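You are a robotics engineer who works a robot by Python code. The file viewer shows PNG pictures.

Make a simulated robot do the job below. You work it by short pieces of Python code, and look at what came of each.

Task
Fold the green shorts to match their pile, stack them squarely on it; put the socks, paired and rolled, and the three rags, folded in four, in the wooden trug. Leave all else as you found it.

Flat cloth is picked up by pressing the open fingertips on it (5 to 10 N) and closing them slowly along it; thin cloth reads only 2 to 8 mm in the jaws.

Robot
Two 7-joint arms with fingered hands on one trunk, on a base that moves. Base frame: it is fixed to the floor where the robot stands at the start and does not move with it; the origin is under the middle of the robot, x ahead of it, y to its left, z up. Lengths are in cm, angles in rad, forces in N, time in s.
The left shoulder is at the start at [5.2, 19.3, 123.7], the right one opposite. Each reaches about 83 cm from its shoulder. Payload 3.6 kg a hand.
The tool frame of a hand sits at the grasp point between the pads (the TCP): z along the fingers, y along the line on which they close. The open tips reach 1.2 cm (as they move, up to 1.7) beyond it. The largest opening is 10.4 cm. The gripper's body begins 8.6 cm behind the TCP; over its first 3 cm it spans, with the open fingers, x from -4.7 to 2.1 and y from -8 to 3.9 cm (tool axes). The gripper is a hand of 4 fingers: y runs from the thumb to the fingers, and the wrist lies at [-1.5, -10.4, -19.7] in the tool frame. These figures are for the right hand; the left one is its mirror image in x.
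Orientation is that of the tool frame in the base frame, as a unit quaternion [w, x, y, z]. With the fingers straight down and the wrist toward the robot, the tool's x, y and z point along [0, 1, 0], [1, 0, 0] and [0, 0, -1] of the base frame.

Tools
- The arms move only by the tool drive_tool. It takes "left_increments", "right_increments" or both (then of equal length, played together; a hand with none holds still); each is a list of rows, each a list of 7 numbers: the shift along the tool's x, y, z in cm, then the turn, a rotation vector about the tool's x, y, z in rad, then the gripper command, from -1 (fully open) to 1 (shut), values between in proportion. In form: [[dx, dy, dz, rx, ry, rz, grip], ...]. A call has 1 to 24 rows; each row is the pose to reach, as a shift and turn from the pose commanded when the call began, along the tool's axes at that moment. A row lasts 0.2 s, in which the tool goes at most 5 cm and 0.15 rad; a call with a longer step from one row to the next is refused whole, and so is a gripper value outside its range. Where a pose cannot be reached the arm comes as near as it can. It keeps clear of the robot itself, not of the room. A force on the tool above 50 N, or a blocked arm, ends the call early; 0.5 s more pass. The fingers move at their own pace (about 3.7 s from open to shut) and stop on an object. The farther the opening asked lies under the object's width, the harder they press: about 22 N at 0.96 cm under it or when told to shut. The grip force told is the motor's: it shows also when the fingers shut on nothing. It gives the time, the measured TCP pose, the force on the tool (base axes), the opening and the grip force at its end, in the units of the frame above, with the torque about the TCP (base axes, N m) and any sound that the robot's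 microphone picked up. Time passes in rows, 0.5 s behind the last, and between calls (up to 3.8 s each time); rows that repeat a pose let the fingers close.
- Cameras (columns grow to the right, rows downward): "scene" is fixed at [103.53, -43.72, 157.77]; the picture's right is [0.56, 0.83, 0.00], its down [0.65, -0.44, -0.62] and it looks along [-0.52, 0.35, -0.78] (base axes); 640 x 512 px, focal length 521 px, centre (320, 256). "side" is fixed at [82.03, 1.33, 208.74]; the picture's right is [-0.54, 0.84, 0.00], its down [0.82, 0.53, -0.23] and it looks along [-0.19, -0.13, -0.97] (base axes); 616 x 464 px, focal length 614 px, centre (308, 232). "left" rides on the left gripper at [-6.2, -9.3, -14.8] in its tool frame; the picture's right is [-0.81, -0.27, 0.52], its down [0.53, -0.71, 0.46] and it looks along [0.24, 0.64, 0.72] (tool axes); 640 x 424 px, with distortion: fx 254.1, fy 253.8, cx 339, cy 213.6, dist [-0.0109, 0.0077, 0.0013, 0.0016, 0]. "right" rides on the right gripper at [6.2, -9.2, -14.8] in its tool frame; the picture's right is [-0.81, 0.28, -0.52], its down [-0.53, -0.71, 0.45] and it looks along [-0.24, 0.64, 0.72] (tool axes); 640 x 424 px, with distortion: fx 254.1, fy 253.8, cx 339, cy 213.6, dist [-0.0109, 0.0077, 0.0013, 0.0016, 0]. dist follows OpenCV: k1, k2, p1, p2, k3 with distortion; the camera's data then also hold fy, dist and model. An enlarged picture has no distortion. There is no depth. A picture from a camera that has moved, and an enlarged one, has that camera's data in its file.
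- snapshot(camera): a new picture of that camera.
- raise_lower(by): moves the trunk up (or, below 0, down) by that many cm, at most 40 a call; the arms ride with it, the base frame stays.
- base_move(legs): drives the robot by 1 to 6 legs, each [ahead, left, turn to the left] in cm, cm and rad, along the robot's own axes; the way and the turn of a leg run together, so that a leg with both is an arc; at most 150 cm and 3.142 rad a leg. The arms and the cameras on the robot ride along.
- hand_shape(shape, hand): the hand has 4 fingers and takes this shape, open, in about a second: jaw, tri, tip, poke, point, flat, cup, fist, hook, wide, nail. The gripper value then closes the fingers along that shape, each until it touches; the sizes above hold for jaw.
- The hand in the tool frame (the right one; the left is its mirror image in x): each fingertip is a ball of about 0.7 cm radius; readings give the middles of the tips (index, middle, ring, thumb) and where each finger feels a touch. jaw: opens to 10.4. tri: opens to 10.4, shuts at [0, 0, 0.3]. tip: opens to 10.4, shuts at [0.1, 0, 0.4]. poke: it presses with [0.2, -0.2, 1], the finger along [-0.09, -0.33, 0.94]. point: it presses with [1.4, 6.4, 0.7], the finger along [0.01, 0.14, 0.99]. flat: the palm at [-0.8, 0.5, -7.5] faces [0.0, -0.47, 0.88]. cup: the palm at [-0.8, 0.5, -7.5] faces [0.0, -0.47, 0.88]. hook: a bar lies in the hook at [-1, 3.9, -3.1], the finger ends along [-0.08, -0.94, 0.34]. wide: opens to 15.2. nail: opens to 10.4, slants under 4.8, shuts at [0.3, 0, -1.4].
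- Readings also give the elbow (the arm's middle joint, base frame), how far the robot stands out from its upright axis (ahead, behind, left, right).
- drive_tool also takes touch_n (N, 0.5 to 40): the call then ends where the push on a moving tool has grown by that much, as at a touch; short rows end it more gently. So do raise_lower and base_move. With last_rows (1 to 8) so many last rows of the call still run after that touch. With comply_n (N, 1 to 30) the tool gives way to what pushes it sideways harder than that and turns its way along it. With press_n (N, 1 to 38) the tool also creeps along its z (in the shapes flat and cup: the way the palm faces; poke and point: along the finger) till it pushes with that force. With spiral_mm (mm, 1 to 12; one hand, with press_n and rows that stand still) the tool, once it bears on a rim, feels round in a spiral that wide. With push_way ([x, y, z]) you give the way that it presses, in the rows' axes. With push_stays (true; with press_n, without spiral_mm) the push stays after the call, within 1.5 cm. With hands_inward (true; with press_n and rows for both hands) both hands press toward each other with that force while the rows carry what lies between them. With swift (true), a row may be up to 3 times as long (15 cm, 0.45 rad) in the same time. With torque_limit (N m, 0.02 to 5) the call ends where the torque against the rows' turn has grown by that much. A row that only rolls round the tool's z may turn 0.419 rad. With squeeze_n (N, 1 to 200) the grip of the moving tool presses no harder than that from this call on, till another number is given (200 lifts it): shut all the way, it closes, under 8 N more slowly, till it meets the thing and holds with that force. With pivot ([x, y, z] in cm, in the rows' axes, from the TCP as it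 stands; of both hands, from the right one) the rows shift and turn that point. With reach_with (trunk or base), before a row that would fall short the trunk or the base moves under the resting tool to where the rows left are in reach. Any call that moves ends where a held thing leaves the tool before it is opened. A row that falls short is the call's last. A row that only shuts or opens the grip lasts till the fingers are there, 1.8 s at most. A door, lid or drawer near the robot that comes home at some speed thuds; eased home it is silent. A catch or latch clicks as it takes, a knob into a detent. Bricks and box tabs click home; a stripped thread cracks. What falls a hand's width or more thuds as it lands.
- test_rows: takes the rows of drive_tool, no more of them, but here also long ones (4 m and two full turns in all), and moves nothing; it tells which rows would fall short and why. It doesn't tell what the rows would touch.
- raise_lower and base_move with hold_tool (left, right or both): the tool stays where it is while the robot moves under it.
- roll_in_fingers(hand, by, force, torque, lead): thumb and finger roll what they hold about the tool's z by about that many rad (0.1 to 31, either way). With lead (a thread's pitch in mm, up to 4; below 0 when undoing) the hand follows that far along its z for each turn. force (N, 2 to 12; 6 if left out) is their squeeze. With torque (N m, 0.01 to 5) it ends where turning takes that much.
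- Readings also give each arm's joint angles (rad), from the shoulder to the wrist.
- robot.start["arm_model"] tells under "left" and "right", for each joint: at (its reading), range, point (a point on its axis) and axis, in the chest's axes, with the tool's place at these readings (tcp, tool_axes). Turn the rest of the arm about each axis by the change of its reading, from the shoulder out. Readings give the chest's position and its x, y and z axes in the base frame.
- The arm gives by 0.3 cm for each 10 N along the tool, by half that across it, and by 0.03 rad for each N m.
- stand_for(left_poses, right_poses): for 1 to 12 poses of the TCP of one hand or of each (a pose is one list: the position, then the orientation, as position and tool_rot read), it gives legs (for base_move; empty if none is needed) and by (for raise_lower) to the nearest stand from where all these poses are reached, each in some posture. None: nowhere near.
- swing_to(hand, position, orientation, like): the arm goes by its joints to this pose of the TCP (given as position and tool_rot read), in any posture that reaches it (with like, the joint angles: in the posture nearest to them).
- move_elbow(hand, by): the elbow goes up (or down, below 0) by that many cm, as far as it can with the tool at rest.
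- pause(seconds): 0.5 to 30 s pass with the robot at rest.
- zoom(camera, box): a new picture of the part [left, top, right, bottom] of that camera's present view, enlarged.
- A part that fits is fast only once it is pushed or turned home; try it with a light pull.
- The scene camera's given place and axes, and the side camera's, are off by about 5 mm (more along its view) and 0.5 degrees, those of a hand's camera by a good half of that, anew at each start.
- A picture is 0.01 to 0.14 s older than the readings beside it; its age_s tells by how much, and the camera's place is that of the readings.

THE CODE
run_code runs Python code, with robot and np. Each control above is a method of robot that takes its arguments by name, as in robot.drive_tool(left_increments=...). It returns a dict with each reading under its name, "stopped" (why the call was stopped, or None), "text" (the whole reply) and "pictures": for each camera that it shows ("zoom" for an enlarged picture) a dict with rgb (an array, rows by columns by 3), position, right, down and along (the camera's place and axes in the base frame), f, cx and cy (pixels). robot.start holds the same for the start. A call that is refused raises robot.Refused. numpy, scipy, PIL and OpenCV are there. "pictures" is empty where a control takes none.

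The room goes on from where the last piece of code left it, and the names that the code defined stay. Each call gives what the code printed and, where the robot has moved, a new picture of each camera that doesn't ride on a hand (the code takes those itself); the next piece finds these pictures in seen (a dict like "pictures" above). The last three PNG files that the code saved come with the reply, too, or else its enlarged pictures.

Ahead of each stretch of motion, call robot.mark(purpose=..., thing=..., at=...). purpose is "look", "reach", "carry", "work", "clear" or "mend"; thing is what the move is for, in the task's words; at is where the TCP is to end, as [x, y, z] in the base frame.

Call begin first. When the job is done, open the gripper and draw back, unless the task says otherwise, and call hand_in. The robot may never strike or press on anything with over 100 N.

Request:
begin()

```text
The code runs in /workdir/runs/start0.
time_s: 0.0
left_position: [47.49, 13.17, 100.93]
left_tool_rot: [-0.001, 0.707, 0.707, -0.001]
left_wrist_force: [0.0, 0.0, 0.0]
left_wrist_torque: [0.0, 0.0, 0.0]
left_grip_width: 10.37
left_finger_force: 0.1
left_shape: jaw
left_fingertips: [[-0.59, 5.76, 0.35], [1.1, 5.9, 0.46], [2.72, 5.97, 0.09], [-0.01, -5.96, 0.16]]
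left_joint angles: [1.274, 0.752, -0.895, 2.204, 0.665, -1.703, 1.058]
left_elbow: [25.4, 38.9, 110.0]
right_position: [38.69, -16.4, 94.37]
right_tool_rot: [0.0, 0.707, 0.707, 0.0]
right_wrist_force: [0.0, 0.0, 0.0]
right_wrist_torque: [0.0, 0.0, 0.0]
right_grip_width: 10.37
right_finger_force: 0.2
right_shape: jaw
right_fingertips: [[0.66, 5.83, 0.25], [-1.08, 5.93, 0.41], [-2.81, 5.91, 0.05], [-0.01, -5.88, 0.19]]
right_joint angles: [0.463, 0.394, -0.253, 2.484, 0.19, -1.833, 0.478]
right_elbow: [10.6, -30.6, 94.9]
trunk travel left (down, up): [-46.4, 7.2]
robot x, y, heading: [0.03, 0.11, -0.001]
stands out: [55.0, 26.0, 46.0, 37.0]
chest position: [3.31, -0.0, 124.39]
chest axes: [[0.9315, 0.0, -0.3637], [0.0, 1.0, 0.0], [0.3637, 0.0, 0.9315]]
at 0 s; pictures: scene, side
```

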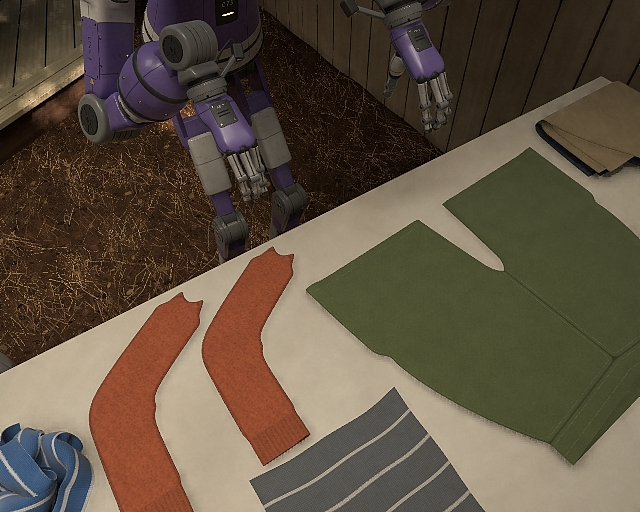

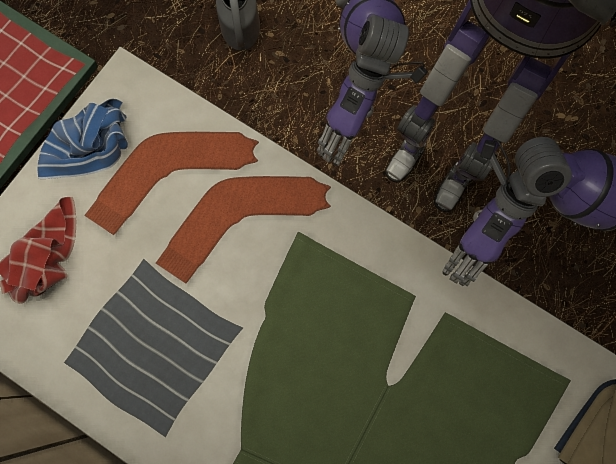

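```python
import numpy as np, cv2
from PIL import Image
print(robot.start.keys())
print(robot.start["arm_model"])
for c in ["left","right"]:
    r=robot.snapshot(camera=c)
    p=r["pictures"][c]
    print({k:v for k,v in p.items() if k!='rgb'})
    Image.fromarray(p['rgb']).resize((1280,848),Image.LANCZOS).save(f"{c}0.png")
print(r['text'])
for c in ["scene","side"]:
    p=robot.start["pictures"][c]
    print({k:v for k,v in p.items() if k!='rgb'})
```

```text
dict_keys(['stopped', 'text', 'time_s', 'left_position', 'left_tool_rot', 'left_wrist_force', 'left_wrist_torque', 'left_grip_width', 'left_finger_force', 'left_shape', 'left_fingertips', 'left_joint angles', 'left_elbow', 'right_position', 'right_tool_rot', 'right_wrist_force', 'right_wrist_torque', 'right_grip_width', 'right_finger_force', 'right_shape', 'right_fingertips', 'right_joint angles', 'right_elbow', 'trunk travel left (down, up)', 'robot x, y, heading', 'stands out', 'chest position', 'chest axes', 'pictures', 'arm_model'])
{'left': {'at': [1.27496, 0.75189, -0.89553, 2.20453, 0.66514, -1.70344, 1.05819], 'range': [[-1.15192, 2.96706], [-0.40143, 2.56563], [-2.56563, 2.56563], [0.03491, 2.51327], [-2.86234, 2.86234], [-2.00713, 2.00713], [-3.00197, 3.00197]], 'point': [[2.0, 12.46, 0.0], [2.0, 19.26, 0.0], [8.54, 25.65, -1.99], [25.82, 38.91, -5.35], [29.98, 31.57, -0.64], [32.8, 14.65, 8.81], [37.48, 14.66, 5.92]], 'axis': [[0.0, -1.0, 0.0], [0.2915, 0.0, 0.9566], [-0.6987, -0.683, 0.2129], [0.1809, -0.4566, -0.8711], [-0.144, 0.8638, -0.4827], [-0.4581, -0.4906, -0.7412], [-0.8504, -0.0009, 0.5262]], 'slides': [False, False, False, False, False, False, False], 'tcp': [49.69, 13.17, -5.78], 'tool_axes': [[-0.0009, 1.0, 0.0003], [0.932, 0.0007, 0.3625], [0.3625, 0.0006, -0.932]]}, 'right': {'at': [0.46286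, 0.39357, -0.25307, 2.48325, 0.19094, -1.83312, 0.47857], 'range': [[-1.15192, 2.96706], [-0.40143, 2.56563], [-2.56563, 2.56563], [0.03491, 2.51327], [-2.86234, 2.86234], [-2.00713, 2.00713], [-3.00197, 3.00197]], 'point': [[2.0, -12.46, 0.0], [2.0, -19.26, 0.0], [5.86, -22.85, -7.73], [17.52, -30.55, -24.77], [22.47, -26.6, -17.47], [26.97, -17.89, -0.52], [31.65, -17.89, -3.41]], 'axis': [[0.0, -1.0, 0.0], [-0.8948, 0.0, -0.4465], [0.4124, -0.3835, -0.8263], [0.0583, -0.8941, 0.4441], [0.2299, 0.4449, 0.8656], [0.2416, -0.8877, 0.392], [0.8509, -0.0005, -0.5254]], 'slides': [False, False, False, False, False, False, False], 'tcp': [43.87, -16.4, -15.1], 'tool_axes': [[0.0004, 1.0, -0.0003], [0.9316, -0.0003, 0.3634], [0.3634, -0.0004, -0.9316]]}}
{'position': array([ 38.3 ,   6.96, 115.71]), 'right': array([-0.2737, -0.8113, -0.5166]), 'down': array([-0.7155,  0.5307, -0.4543]), 'along': array([ 0.6428,  0.2453, -0.7257]), 'f': 254.1, 'cx': 339.0, 'cy': 213.6, 'fy': 253.8, 'dist': array([-0.0109,  0.0077,  0.0013,  0.0016,  0.    ]), 'model': 'radial', 'age_s': 0.025}
{'position': array([ 29.48, -10.22, 109.29]), 'right': array([ 0.277 , -0.8092,  0.5181]), 'down': array([-0.7126, -0.5348, -0.4541]), 'along': array([ 0.6445, -0.2434, -0.7248]), 'f': 254.1, 'cx': 339.0, 'cy': 213.6, 'fy': 253.8, 'dist': array([-0.0109,  0.0077,  0.0013,  0.0016,  0.    ]), 'model': 'radial', 'age_s': 0.037}
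taken
{'position': array([103.53, -43.72, 157.77]), 'right': array([0.5611, 0.8278, 0.    ]), 'down': array([ 0.6467, -0.4384, -0.6242]), 'along': array([-0.5167,  0.3502, -0.7813]), 'f': 521.0, 'cx': 320.0, 'cy': 256.0, 'age_s': 0.036}
{'position': array([ 82.03,   1.33, 208.74]), 'right': array([-0.5443,  0.8389,  0.    ]), 'down': array([ 0.8163,  0.5296, -0.2304]), 'along': array([-0.1933, -0.1254, -0.9731]), 'f': 614.2, 'cx': 308.0, 'cy': 232.0, 'age_s': 0.045}
at 0 s; pictures: left0.png, right0.png
```

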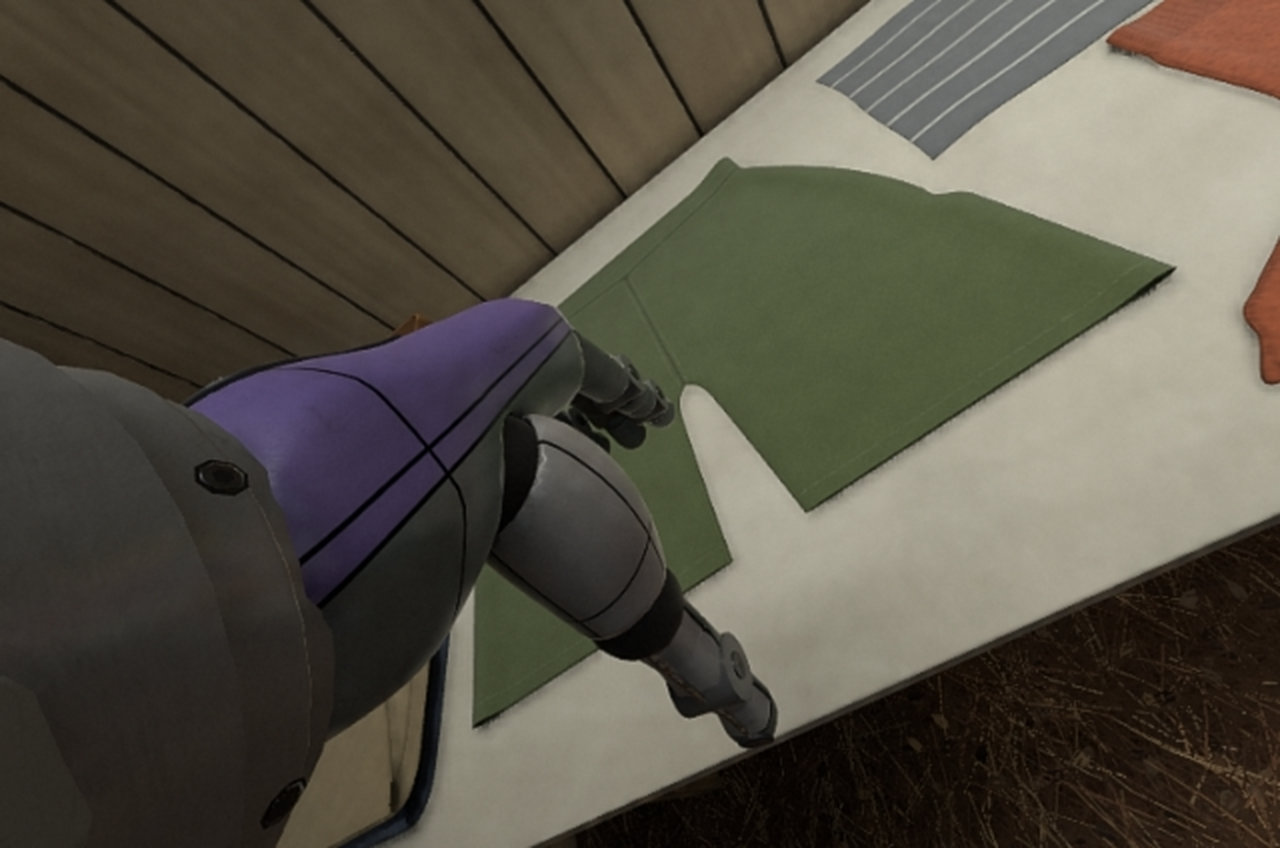

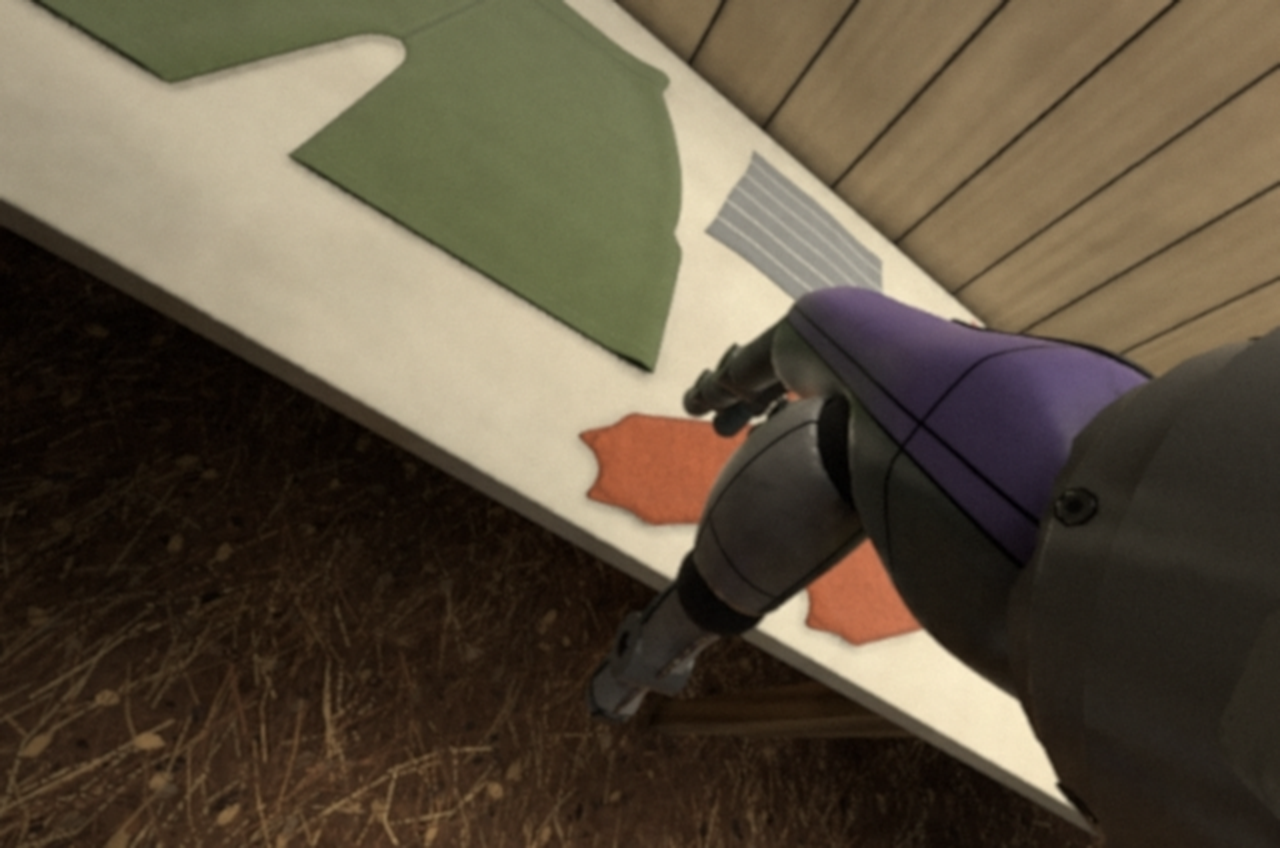

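```python
def snap(c):
    return robot.snapshot(camera=c)["pictures"][c]
def zoom(c,box):
    return robot.zoom(camera=c,box=list(box))["pictures"]["zoom"]
def ray(p,u,v):
    fx=p['f']; fy=p.get('fy',fx)
    if 'dist' in p and p['dist'] is not None:
        K=np.array([[fx,0,p['cx']],[0,fy,p['cy']],[0,0,1.]])
        x,y=cv2.undistortPoints(np.array([[[u,v]]],float),K,np.array(p['dist']))[0,0]
    else:
        x,y=(u-p['cx'])/fx,(v-p['cy'])/fy
    d=x*np.array(p['right'])+y*np.array(p['down'])+np.array(p['along'])
    return np.array(p['position'],float),d/np.linalg.norm(d)
def onz(p,u,v,z):
    o,d=ray(p,u,v); return o+d*(z-o[2])/d[2]
def tri(*obs):
    A=np.zeros((3,3));b=np.zeros(3);R=[]
    for p,u,v in obs:
        o,d=ray(p,u,v);M=np.eye(3)-np.outer(d,d);A+=M;b+=M@o;R.append((o,M))
    X=np.linalg.solve(A,b)
    return X.round(2),[round(float(np.linalg.norm(M@(X-o))),2) for o,M in R]
def proj(p,X):
    X=np.asarray(X,float); d=X-np.array(p['position'])
    z=d@np.array(p['along']); x=d@np.array(p['right'])/z; y=d@np.array(p['down'])/z
    if 'dist' in p and p['dist'] is not None:
        k1,k2,p1,p2,k3=p['dist']; r2=x*x+y*y; s=1+k1*r2+k2*r2**2+k3*r2**3
        x,y=x*s+2*p1*x*y+p2*(r2+2*x*x), y*s+p1*(r2+2*y*y)+2*p2*x*y
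    return x*p['f']+p['cx'], y*p.get('fy',p['f'])+p['cy'], z
def ortho(p,z,xr,yr,s=8,grid=10,name=None,marks=None):
    # picture: up = +x, left = +y
    xs=np.arange(xr[1],xr[0],-1/s); ys=np.arange(yr[1],yr[0],-1/s)
    Y,X=np.meshgrid(ys,xs)
    u,v,zz=proj(p,np.stack([X,Y,np.full_like(X,z)],-1))
    u=np.where(zz>0,u,-100)
    im=cv2.remap(np.ascontiguousarray(p['rgb']),(u-0.5*HALF).astype('f4'),(v-0.5*HALF).astype('f4'),cv2.INTER_CUBIC)
    if grid:
        ov=im.copy()
        for x in np.arange(np.ceil(xr[0]/grid)*grid,xr[1],grid):
            r=int(round((xr[1]-x)*s)); cv2.line(ov,(0,r),(im.shape[1],r),(0,255,255),1)
        for y in np.arange(np.ceil(yr[0]/grid)*grid,yr[1],grid):
            c=int(round((yr[1]-y)*s)); cv2.line(ov,(c,0),(c,im.shape[0]),(0,255,255),1)
        im=cv2.addWeighted(im,0.75,ov,0.25,0)
        for x in np.arange(np.ceil(xr[0]/grid)*grid,xr[1],grid):
            r=int(round((xr[1]-x)*s)); cv2.putText(im,f"{x:g}",(2,r-2),0,0.45,(255,255,0),1)
        for y in np.arange(np.ceil(yr[0]/grid)*grid,yr[1],grid):
            c=int(round((yr[1]-y)*s)); cv2.putText(im,f"{y:g}",(c+2,12),0,0.45,(255,255,0),1)
    if marks is not None:
        for m in marks:
            cv2.circle(im,(int(round((yr[1]-m[1])*s)),int(round((xr[1]-m[0])*s))),3,(255,0,255),-1)
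    if name: Image.fromarray(im).save(name)
    return im
HALF=0
def save(p,name,k=2,gam=1.0):
    a=p['rgb'] if isinstance(p,dict) else p
    if gam!=1: a=(255*(a/255.)**gam).astype('u1')
    im=Image.fromarray(a); im.resize((int(im.width*k),int(im.height*k)),Image.LANCZOS).save(name)
S0=robot.start['pictures']['scene']; D0=robot.start['pictures']['side']; L0=snap('left'); R0=snap('right')
print(tri((S0,306,290),(D0,298,232),(L0,1176/2,268/2),(R0,652/2,372/2)))
print(tri((S0,418,220),(D0,416,296),(L0,806/2,512/2),(R0,290/2,155/2)))
print(tri((S0,443,204),(D0,445,312),(L0,732/2,561/2),(R0,170/2,82/2)))
print(tri((S0,529,148),(D0,571,380),(L0,473/2,727/2)))
print(tri((S0,394,387),(D0,243,327),(L0,934/2,159/2),(R0,706/2,231/2)))
print(tri((S0,601,77),(D0,616,357)))
z=zoom('scene',(520,60,640,200)); print(z['rgb'].shape,{k:v for k,v in z.items() if k!='rgb'}); save(z,'a.png',1.5,0.7)
z=zoom('side',(516,364,616,464)); save(z,'b.png',1.5,0.7)
z=zoom('left',(100,120,300,424)); save(z,'c.png',1.5,0.7)
```

```text
(array([ 57.8 , -16.18,  81.05]), [0.39, 0.73, 0.38, 0.22])
(array([55.84, 11.69, 80.74]), [0.51, 0.43, 0.46, 0.23])
(array([55.38, 18.54, 80.79]), [0.73, 0.53, 0.54, 0.22])
(array([53.35, 46.65, 80.89]), [0.57, 0.39, 0.38])
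(array([ 80.85, -14.71,  80.46]), [0.43, 0.78, 0.57, 0.24])
(array([ 56.95,  44.03, 104.86]), [5.67, 5.67])
(512, 640, 3) {'position': array([103.53, -43.72, 157.77]), 'right': array([0.5611, 0.8278, 0.    ]), 'down': array([ 0.6467, -0.4384, -0.6242]), 'along': array([-0.5167,  0.3502, -0.7813]), 'f': 1905.5, 'cx': -530.3, 'cy': 716.8, 'age_s': 0.036}
at 0 s; pictures: a.png, b.png, c.png
```

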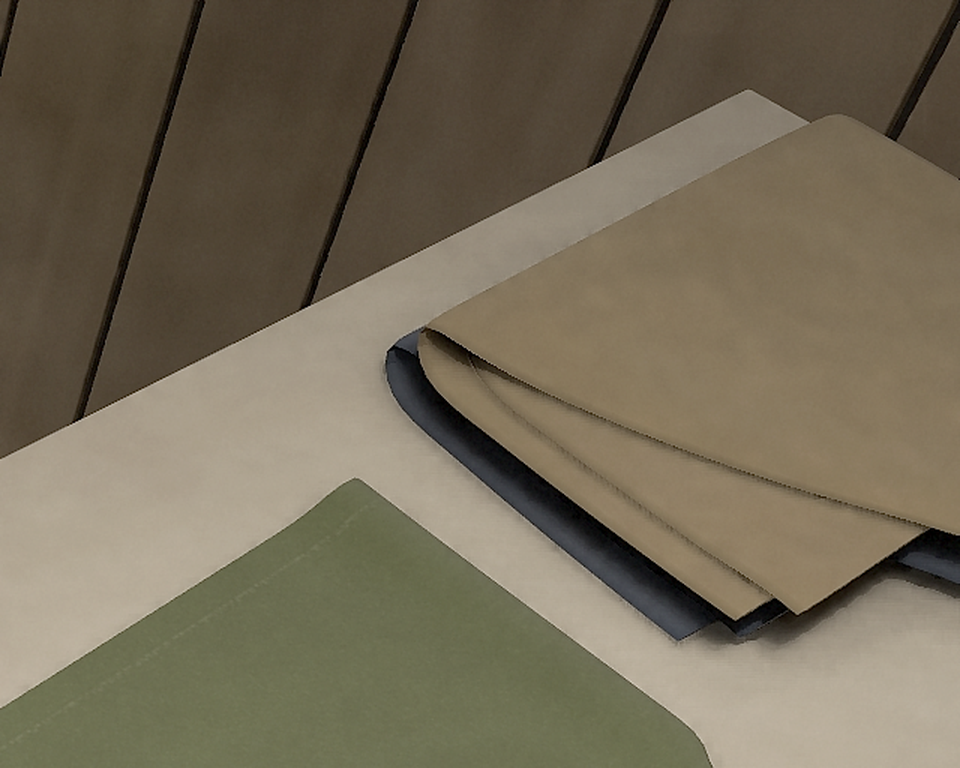

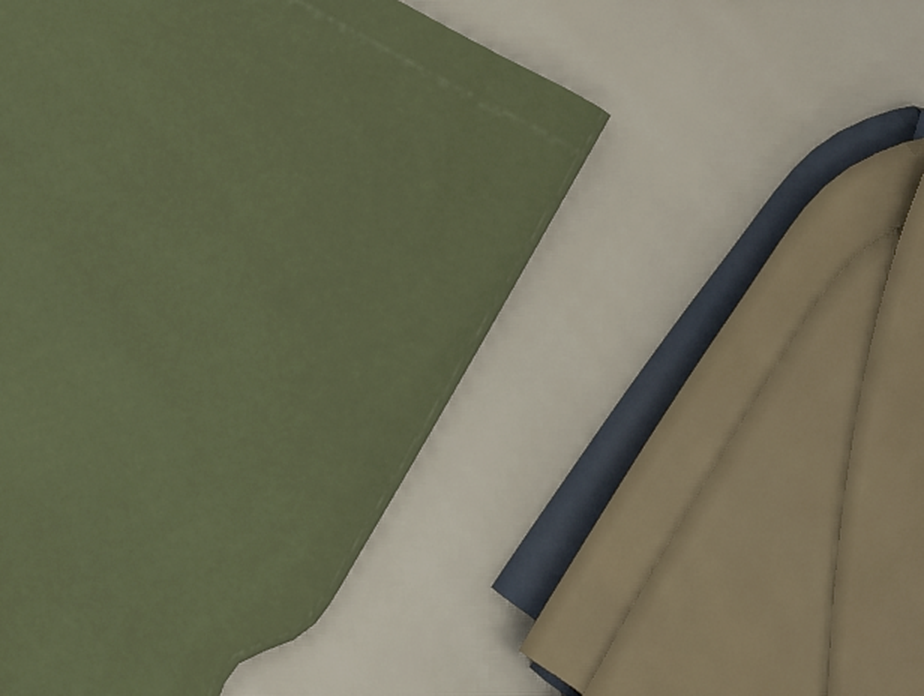

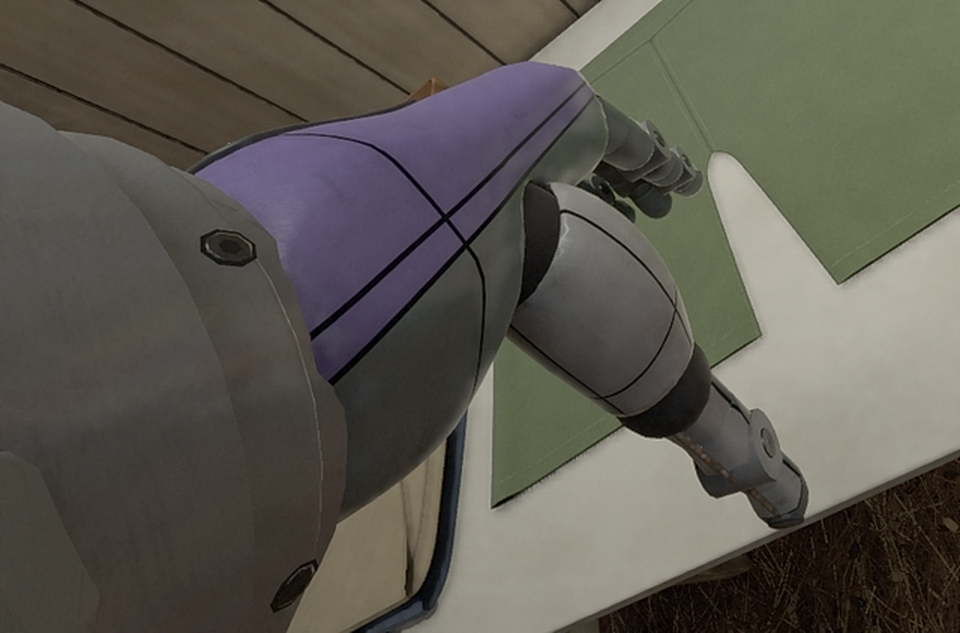

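```python
ortho(D0,80.5,(30,130),(-100,90),s=7,name='a.png')
ortho(S0,80.5,(30,130),(-100,90),s=7,name='b.png')
ortho(L0,80.5,(30,130),(-100,90),s=7,name='c.png');
```

```text
at 0 s; pictures: a.png, b.png, c.png
```

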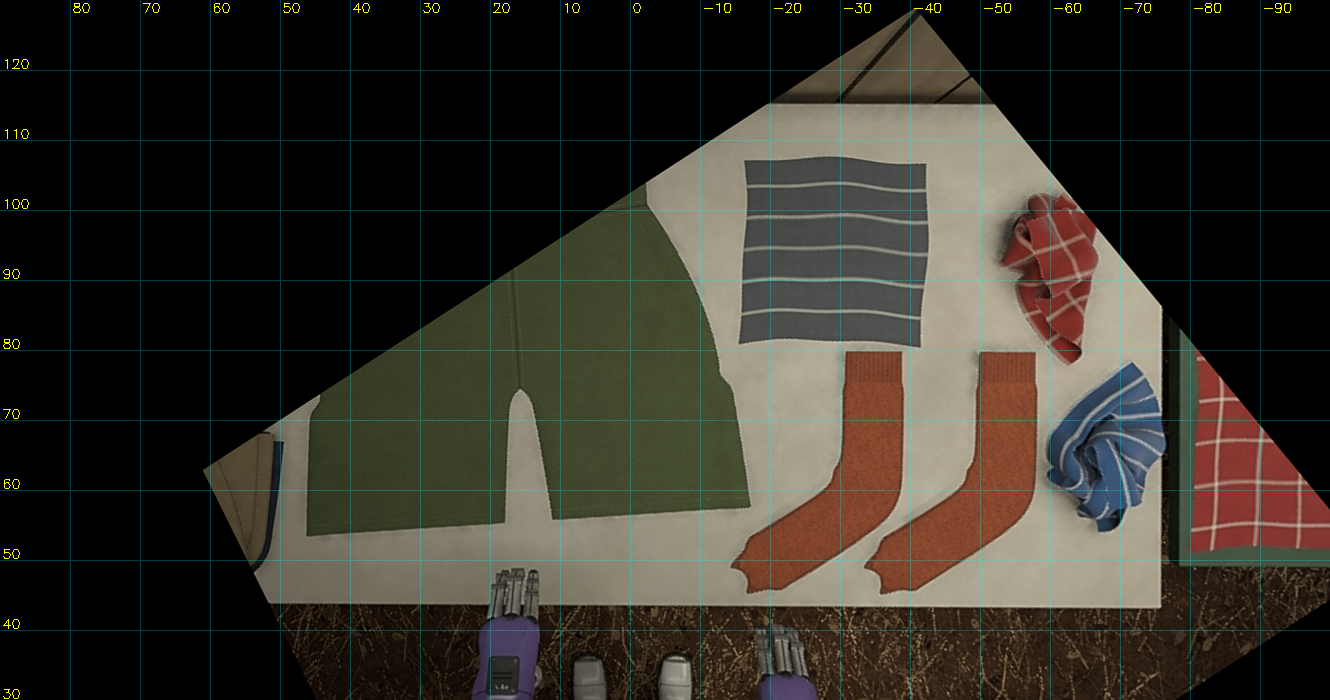

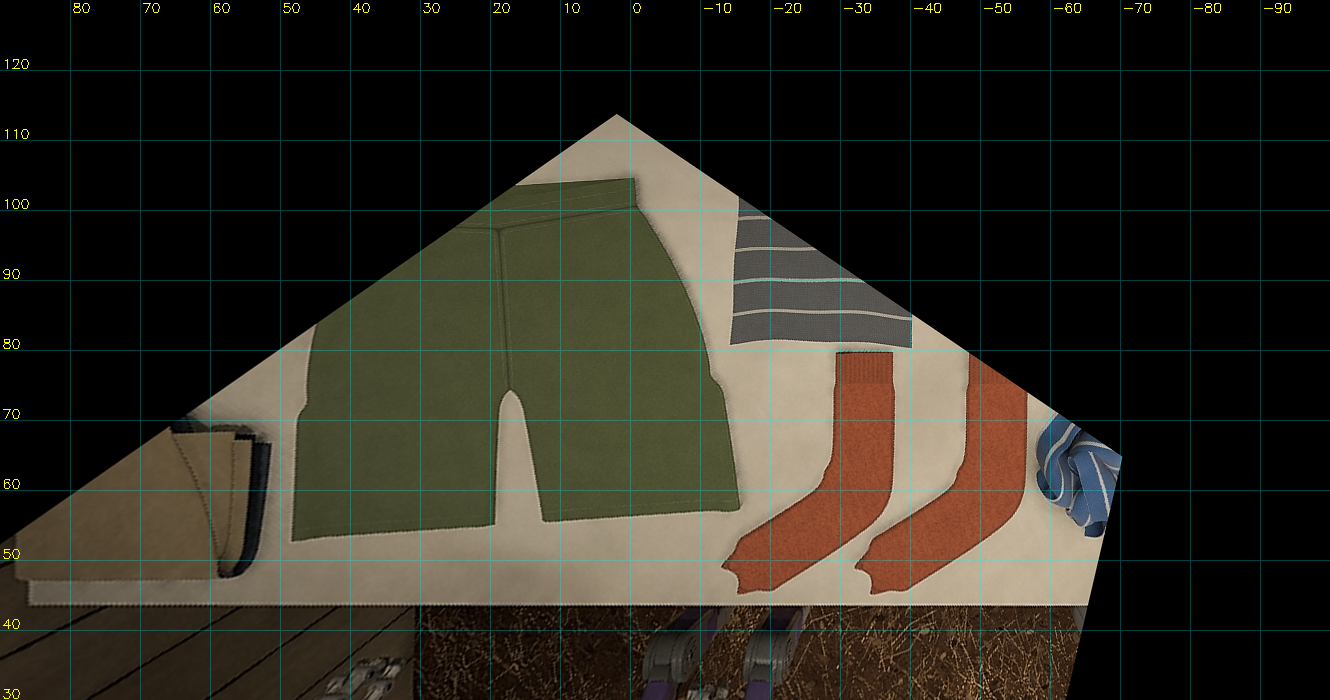

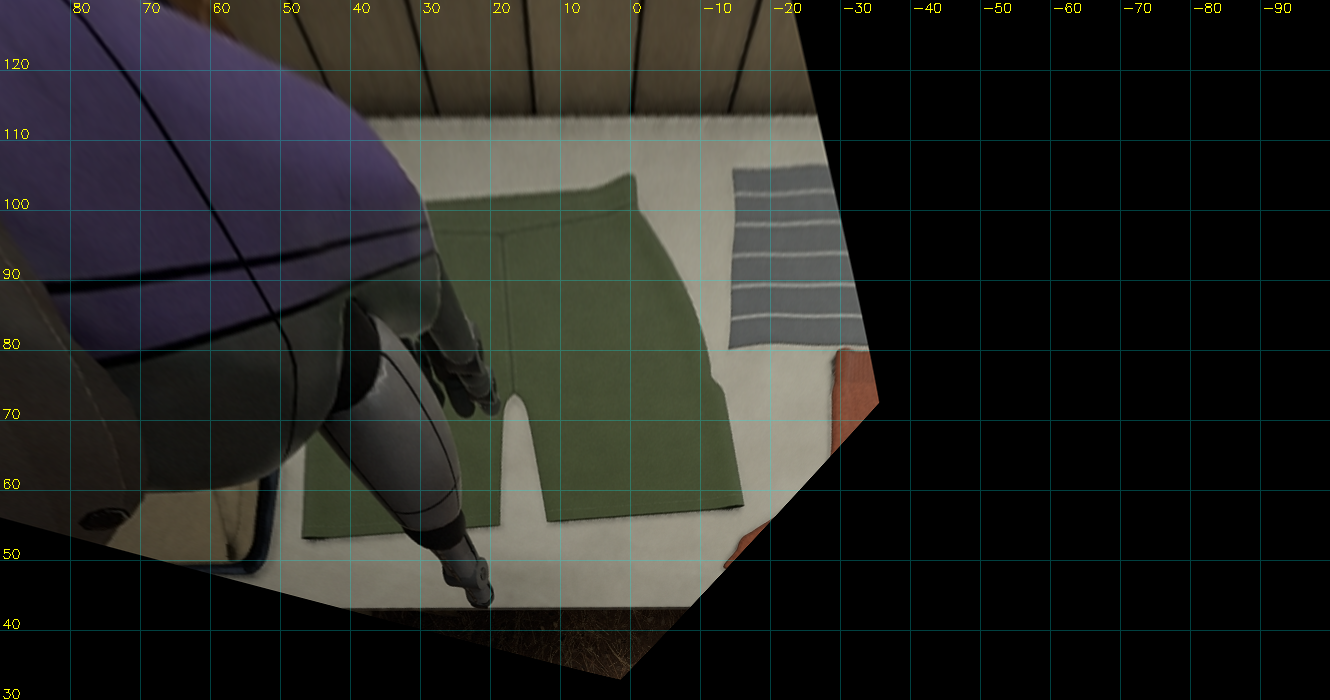

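```python
z=zoom('left',(380,110,620,280)); save(z,'a.png',1.8,0.8)
z=zoom('side',(0,60,210,310)); save(z,'b.png',2.2,0.8)
z=zoom('scene',(230,330,640,512)); save(z,'c.png',2,0.8)
```

```text
at 0 s; pictures: a.png, b.png, c.png
```

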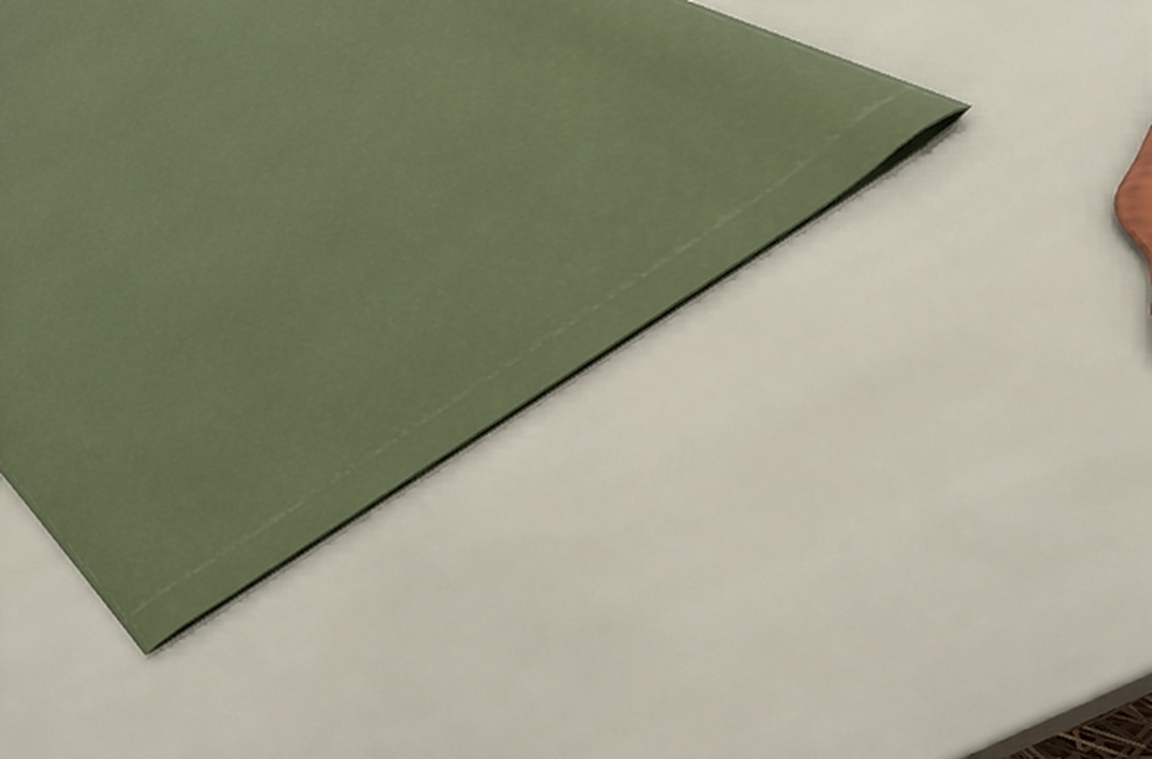

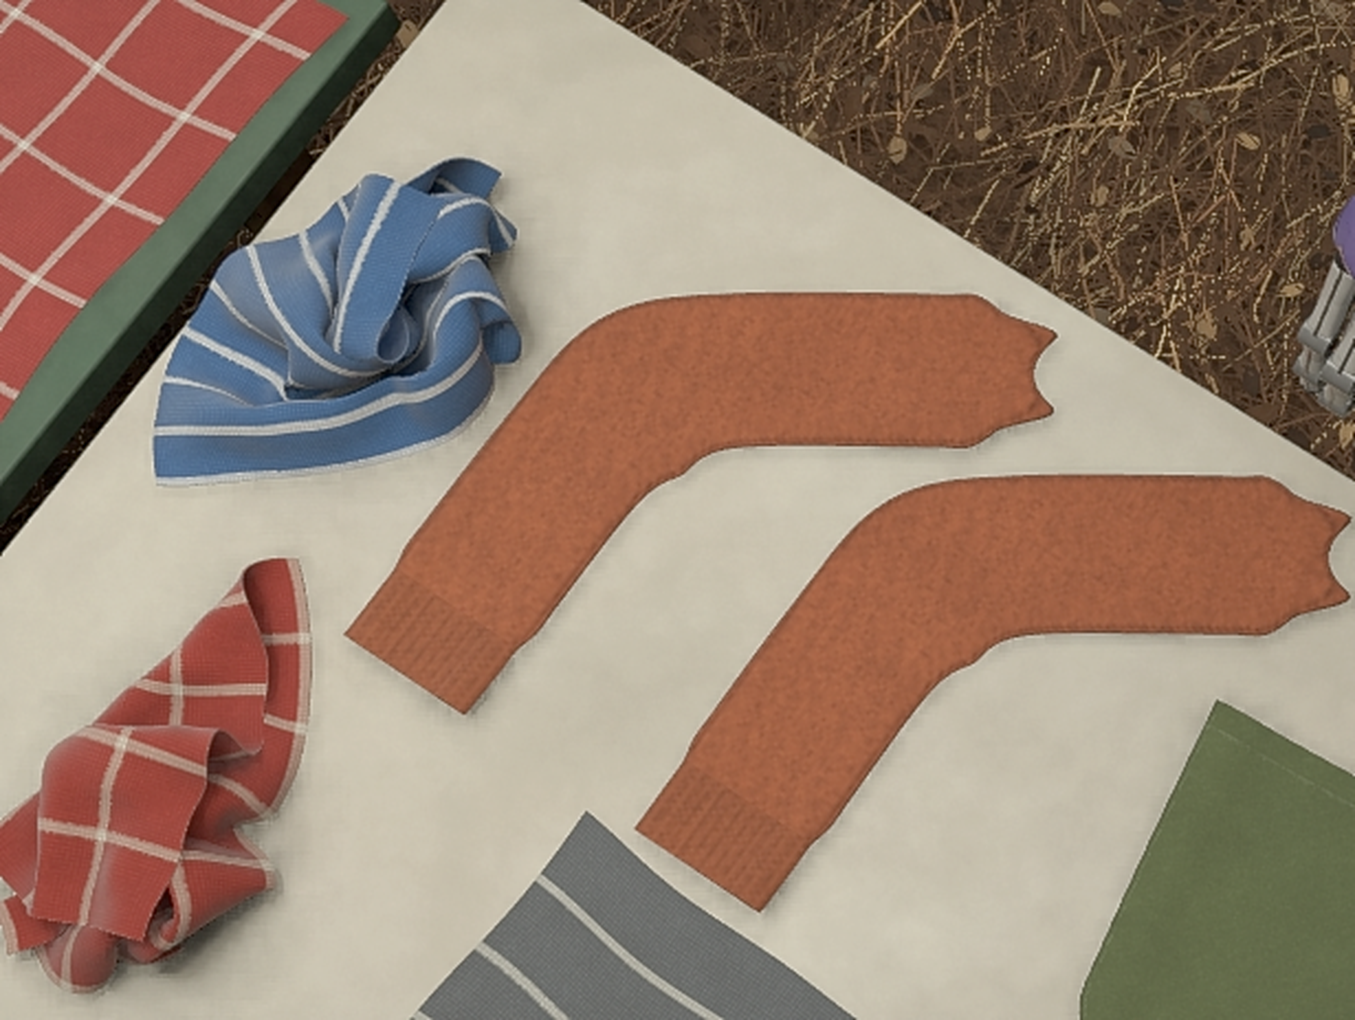

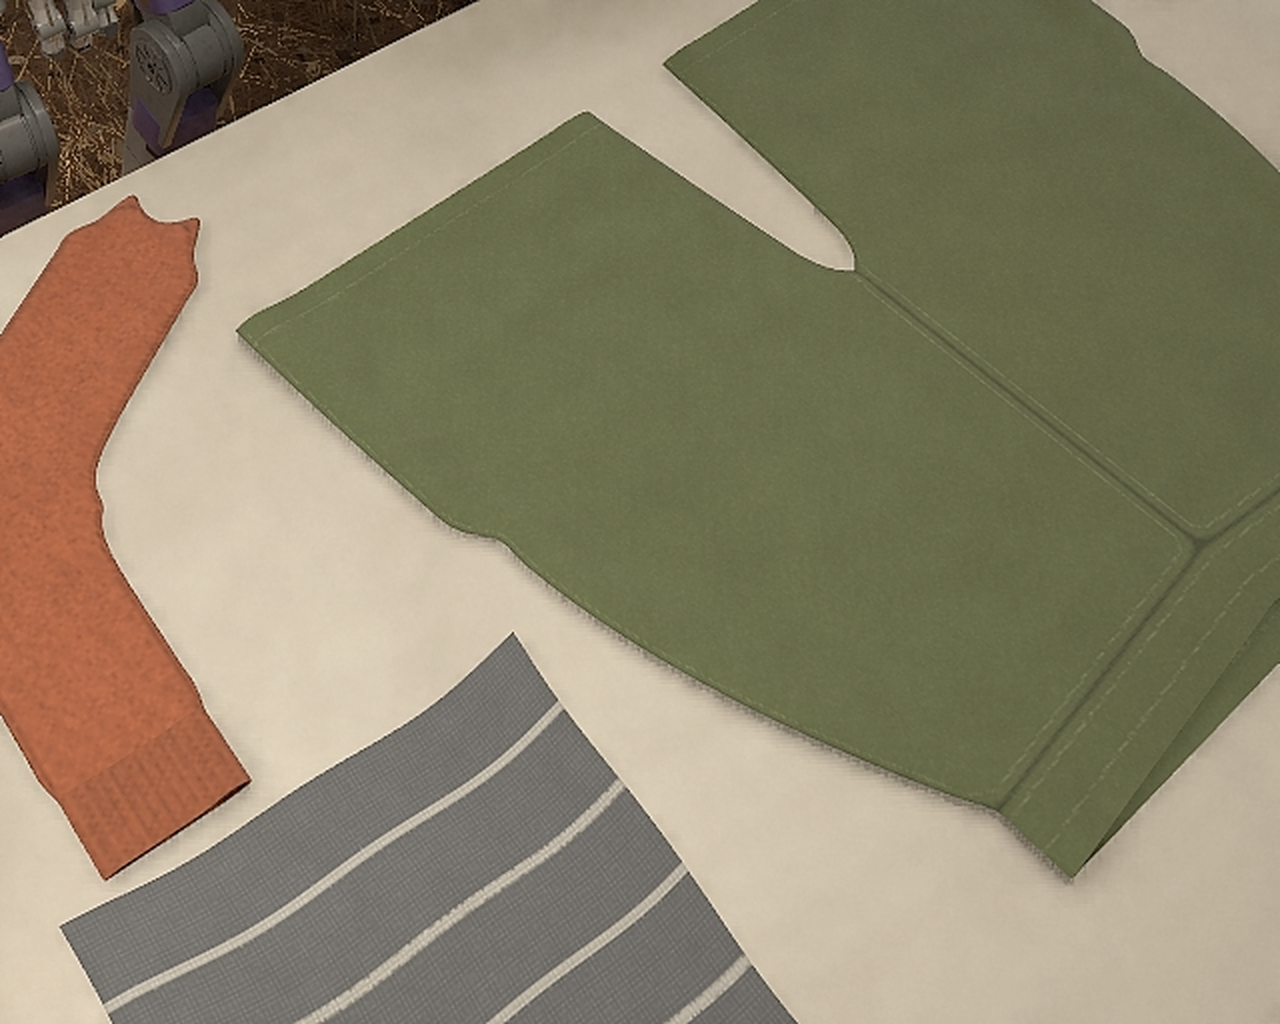

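```python
from scipy.spatial.transform import Rotation as Rot, Slerp
def q2R(q): return Rot.from_quat([q[1],q[2],q[3],q[0]])
def R2q(R):
    q=R.as_quat(); return [float(q[3]),float(q[0]),float(q[1]),float(q[2])]
RD=Rot.from_matrix(np.array([[0,1,0],[1,0,0],[0,0,-1.]]).T)
def ori(yaw=0,pitch=0,roll=0):
    # yaw about world z (deg); pitch: fingers lean toward tool +y (wrist lower/back); roll about tool y
    return Rot.from_euler('z',yaw,degrees=True)*RD*Rot.from_euler('x',-pitch,degrees=True)*Rot.from_euler('y',roll,degrees=True)
def pose(p,R): return [float(v) for v in p]+R2q(R)
print(ori(0,20).apply([0,0,1]))
for nm,L,Rr in [('far',[pose((100,36,81),ori())],None),
               ('far2',[pose((100,36,81),ori()),pose((100,0,81),ori())],[pose((58,44,81),ori()),pose((60,-14,81),ori())]),
               ('far3',[pose((100,36,81),ori(-45)),pose((100,0,81),ori(-45))],[pose((58,44,81),ori(90)),pose((60,-14,81),ori(90))]),
               ('far4',[pose((58,44,81),ori(-90)),pose((60,-14,81),ori(-90))],[pose((100,36,81),ori(45)),pose((100,0,81),ori(45))]),
               ('far5',[pose((108,20,81),ori())],[pose((108,-20,81),ori())]),
               ]:
    kw={}
    if L: kw['left_poses']=L
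    if Rr: kw['right_poses']=Rr
    r=robot.stand_for(**kw); print(nm,r['text'])
```

```text
[ 0.34202014  0.         -0.93969262]
far legs: [[37.5, 7.5, 0.0]]
by: -10.0
far2 legs: None
by: None
far3 legs: [[45.0, 15.0, 0.0]]
by: -10.0
far4 legs: None
by: None
far5 legs: [[45.0, 0.0, 0.0]]
by: -10.0
at 0 s; pictures: scene, side
```

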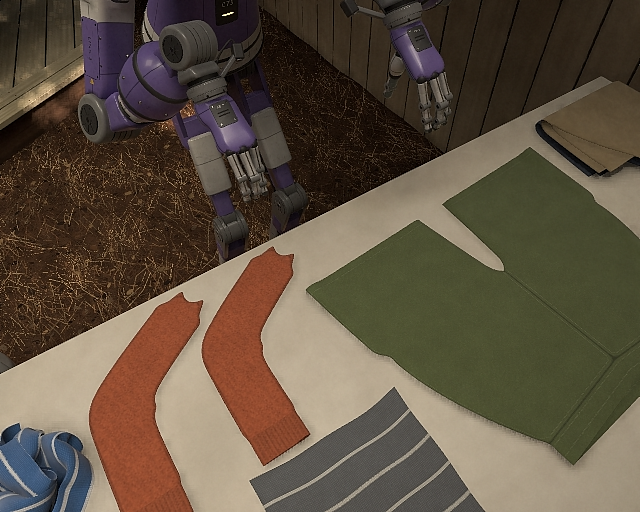

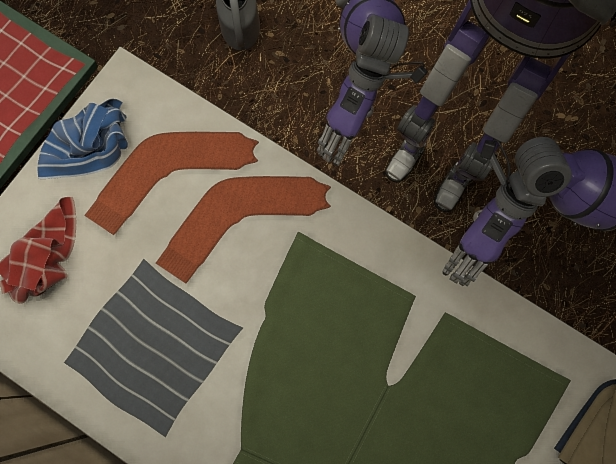

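```python
z=zoom('scene',(60,0,400,272)); save(z,'a.png',2,0.6); ZA=z
z=zoom('side',(330,0,616,216)); save(z,'b.png',2,0.6); ZB=z
print(ZA['rgb'].shape,ZB['rgb'].shape)
for by in [0,-10,-20,7]:
    pass
print(robot.test_rows(left_increments=[[0,50,20,0,0,0,0]])['text'])
```

```text
(512, 640, 3) (464, 616, 3)
left hand would fall short: row 1 (row 1: the arm is stretched; short by 25.2 cm and 0.0 rad; no clear posture reaches the last pose from here; it does with the base 20.0 cm ahead and 0.0 to the left and the trunk moved by -30.0; with reach_with the robot looks for a place from which the rows are in reach)
left fingertips at the last pose, as now bent (base frame): [[103.3, 12.6, 80.6], [103.4, 14.3, 80.5], [103.5, 15.9, 80.9], [91.6, 13.2, 80.7]]
at 0 s; pictures: scene, side, a.png, b.png
```

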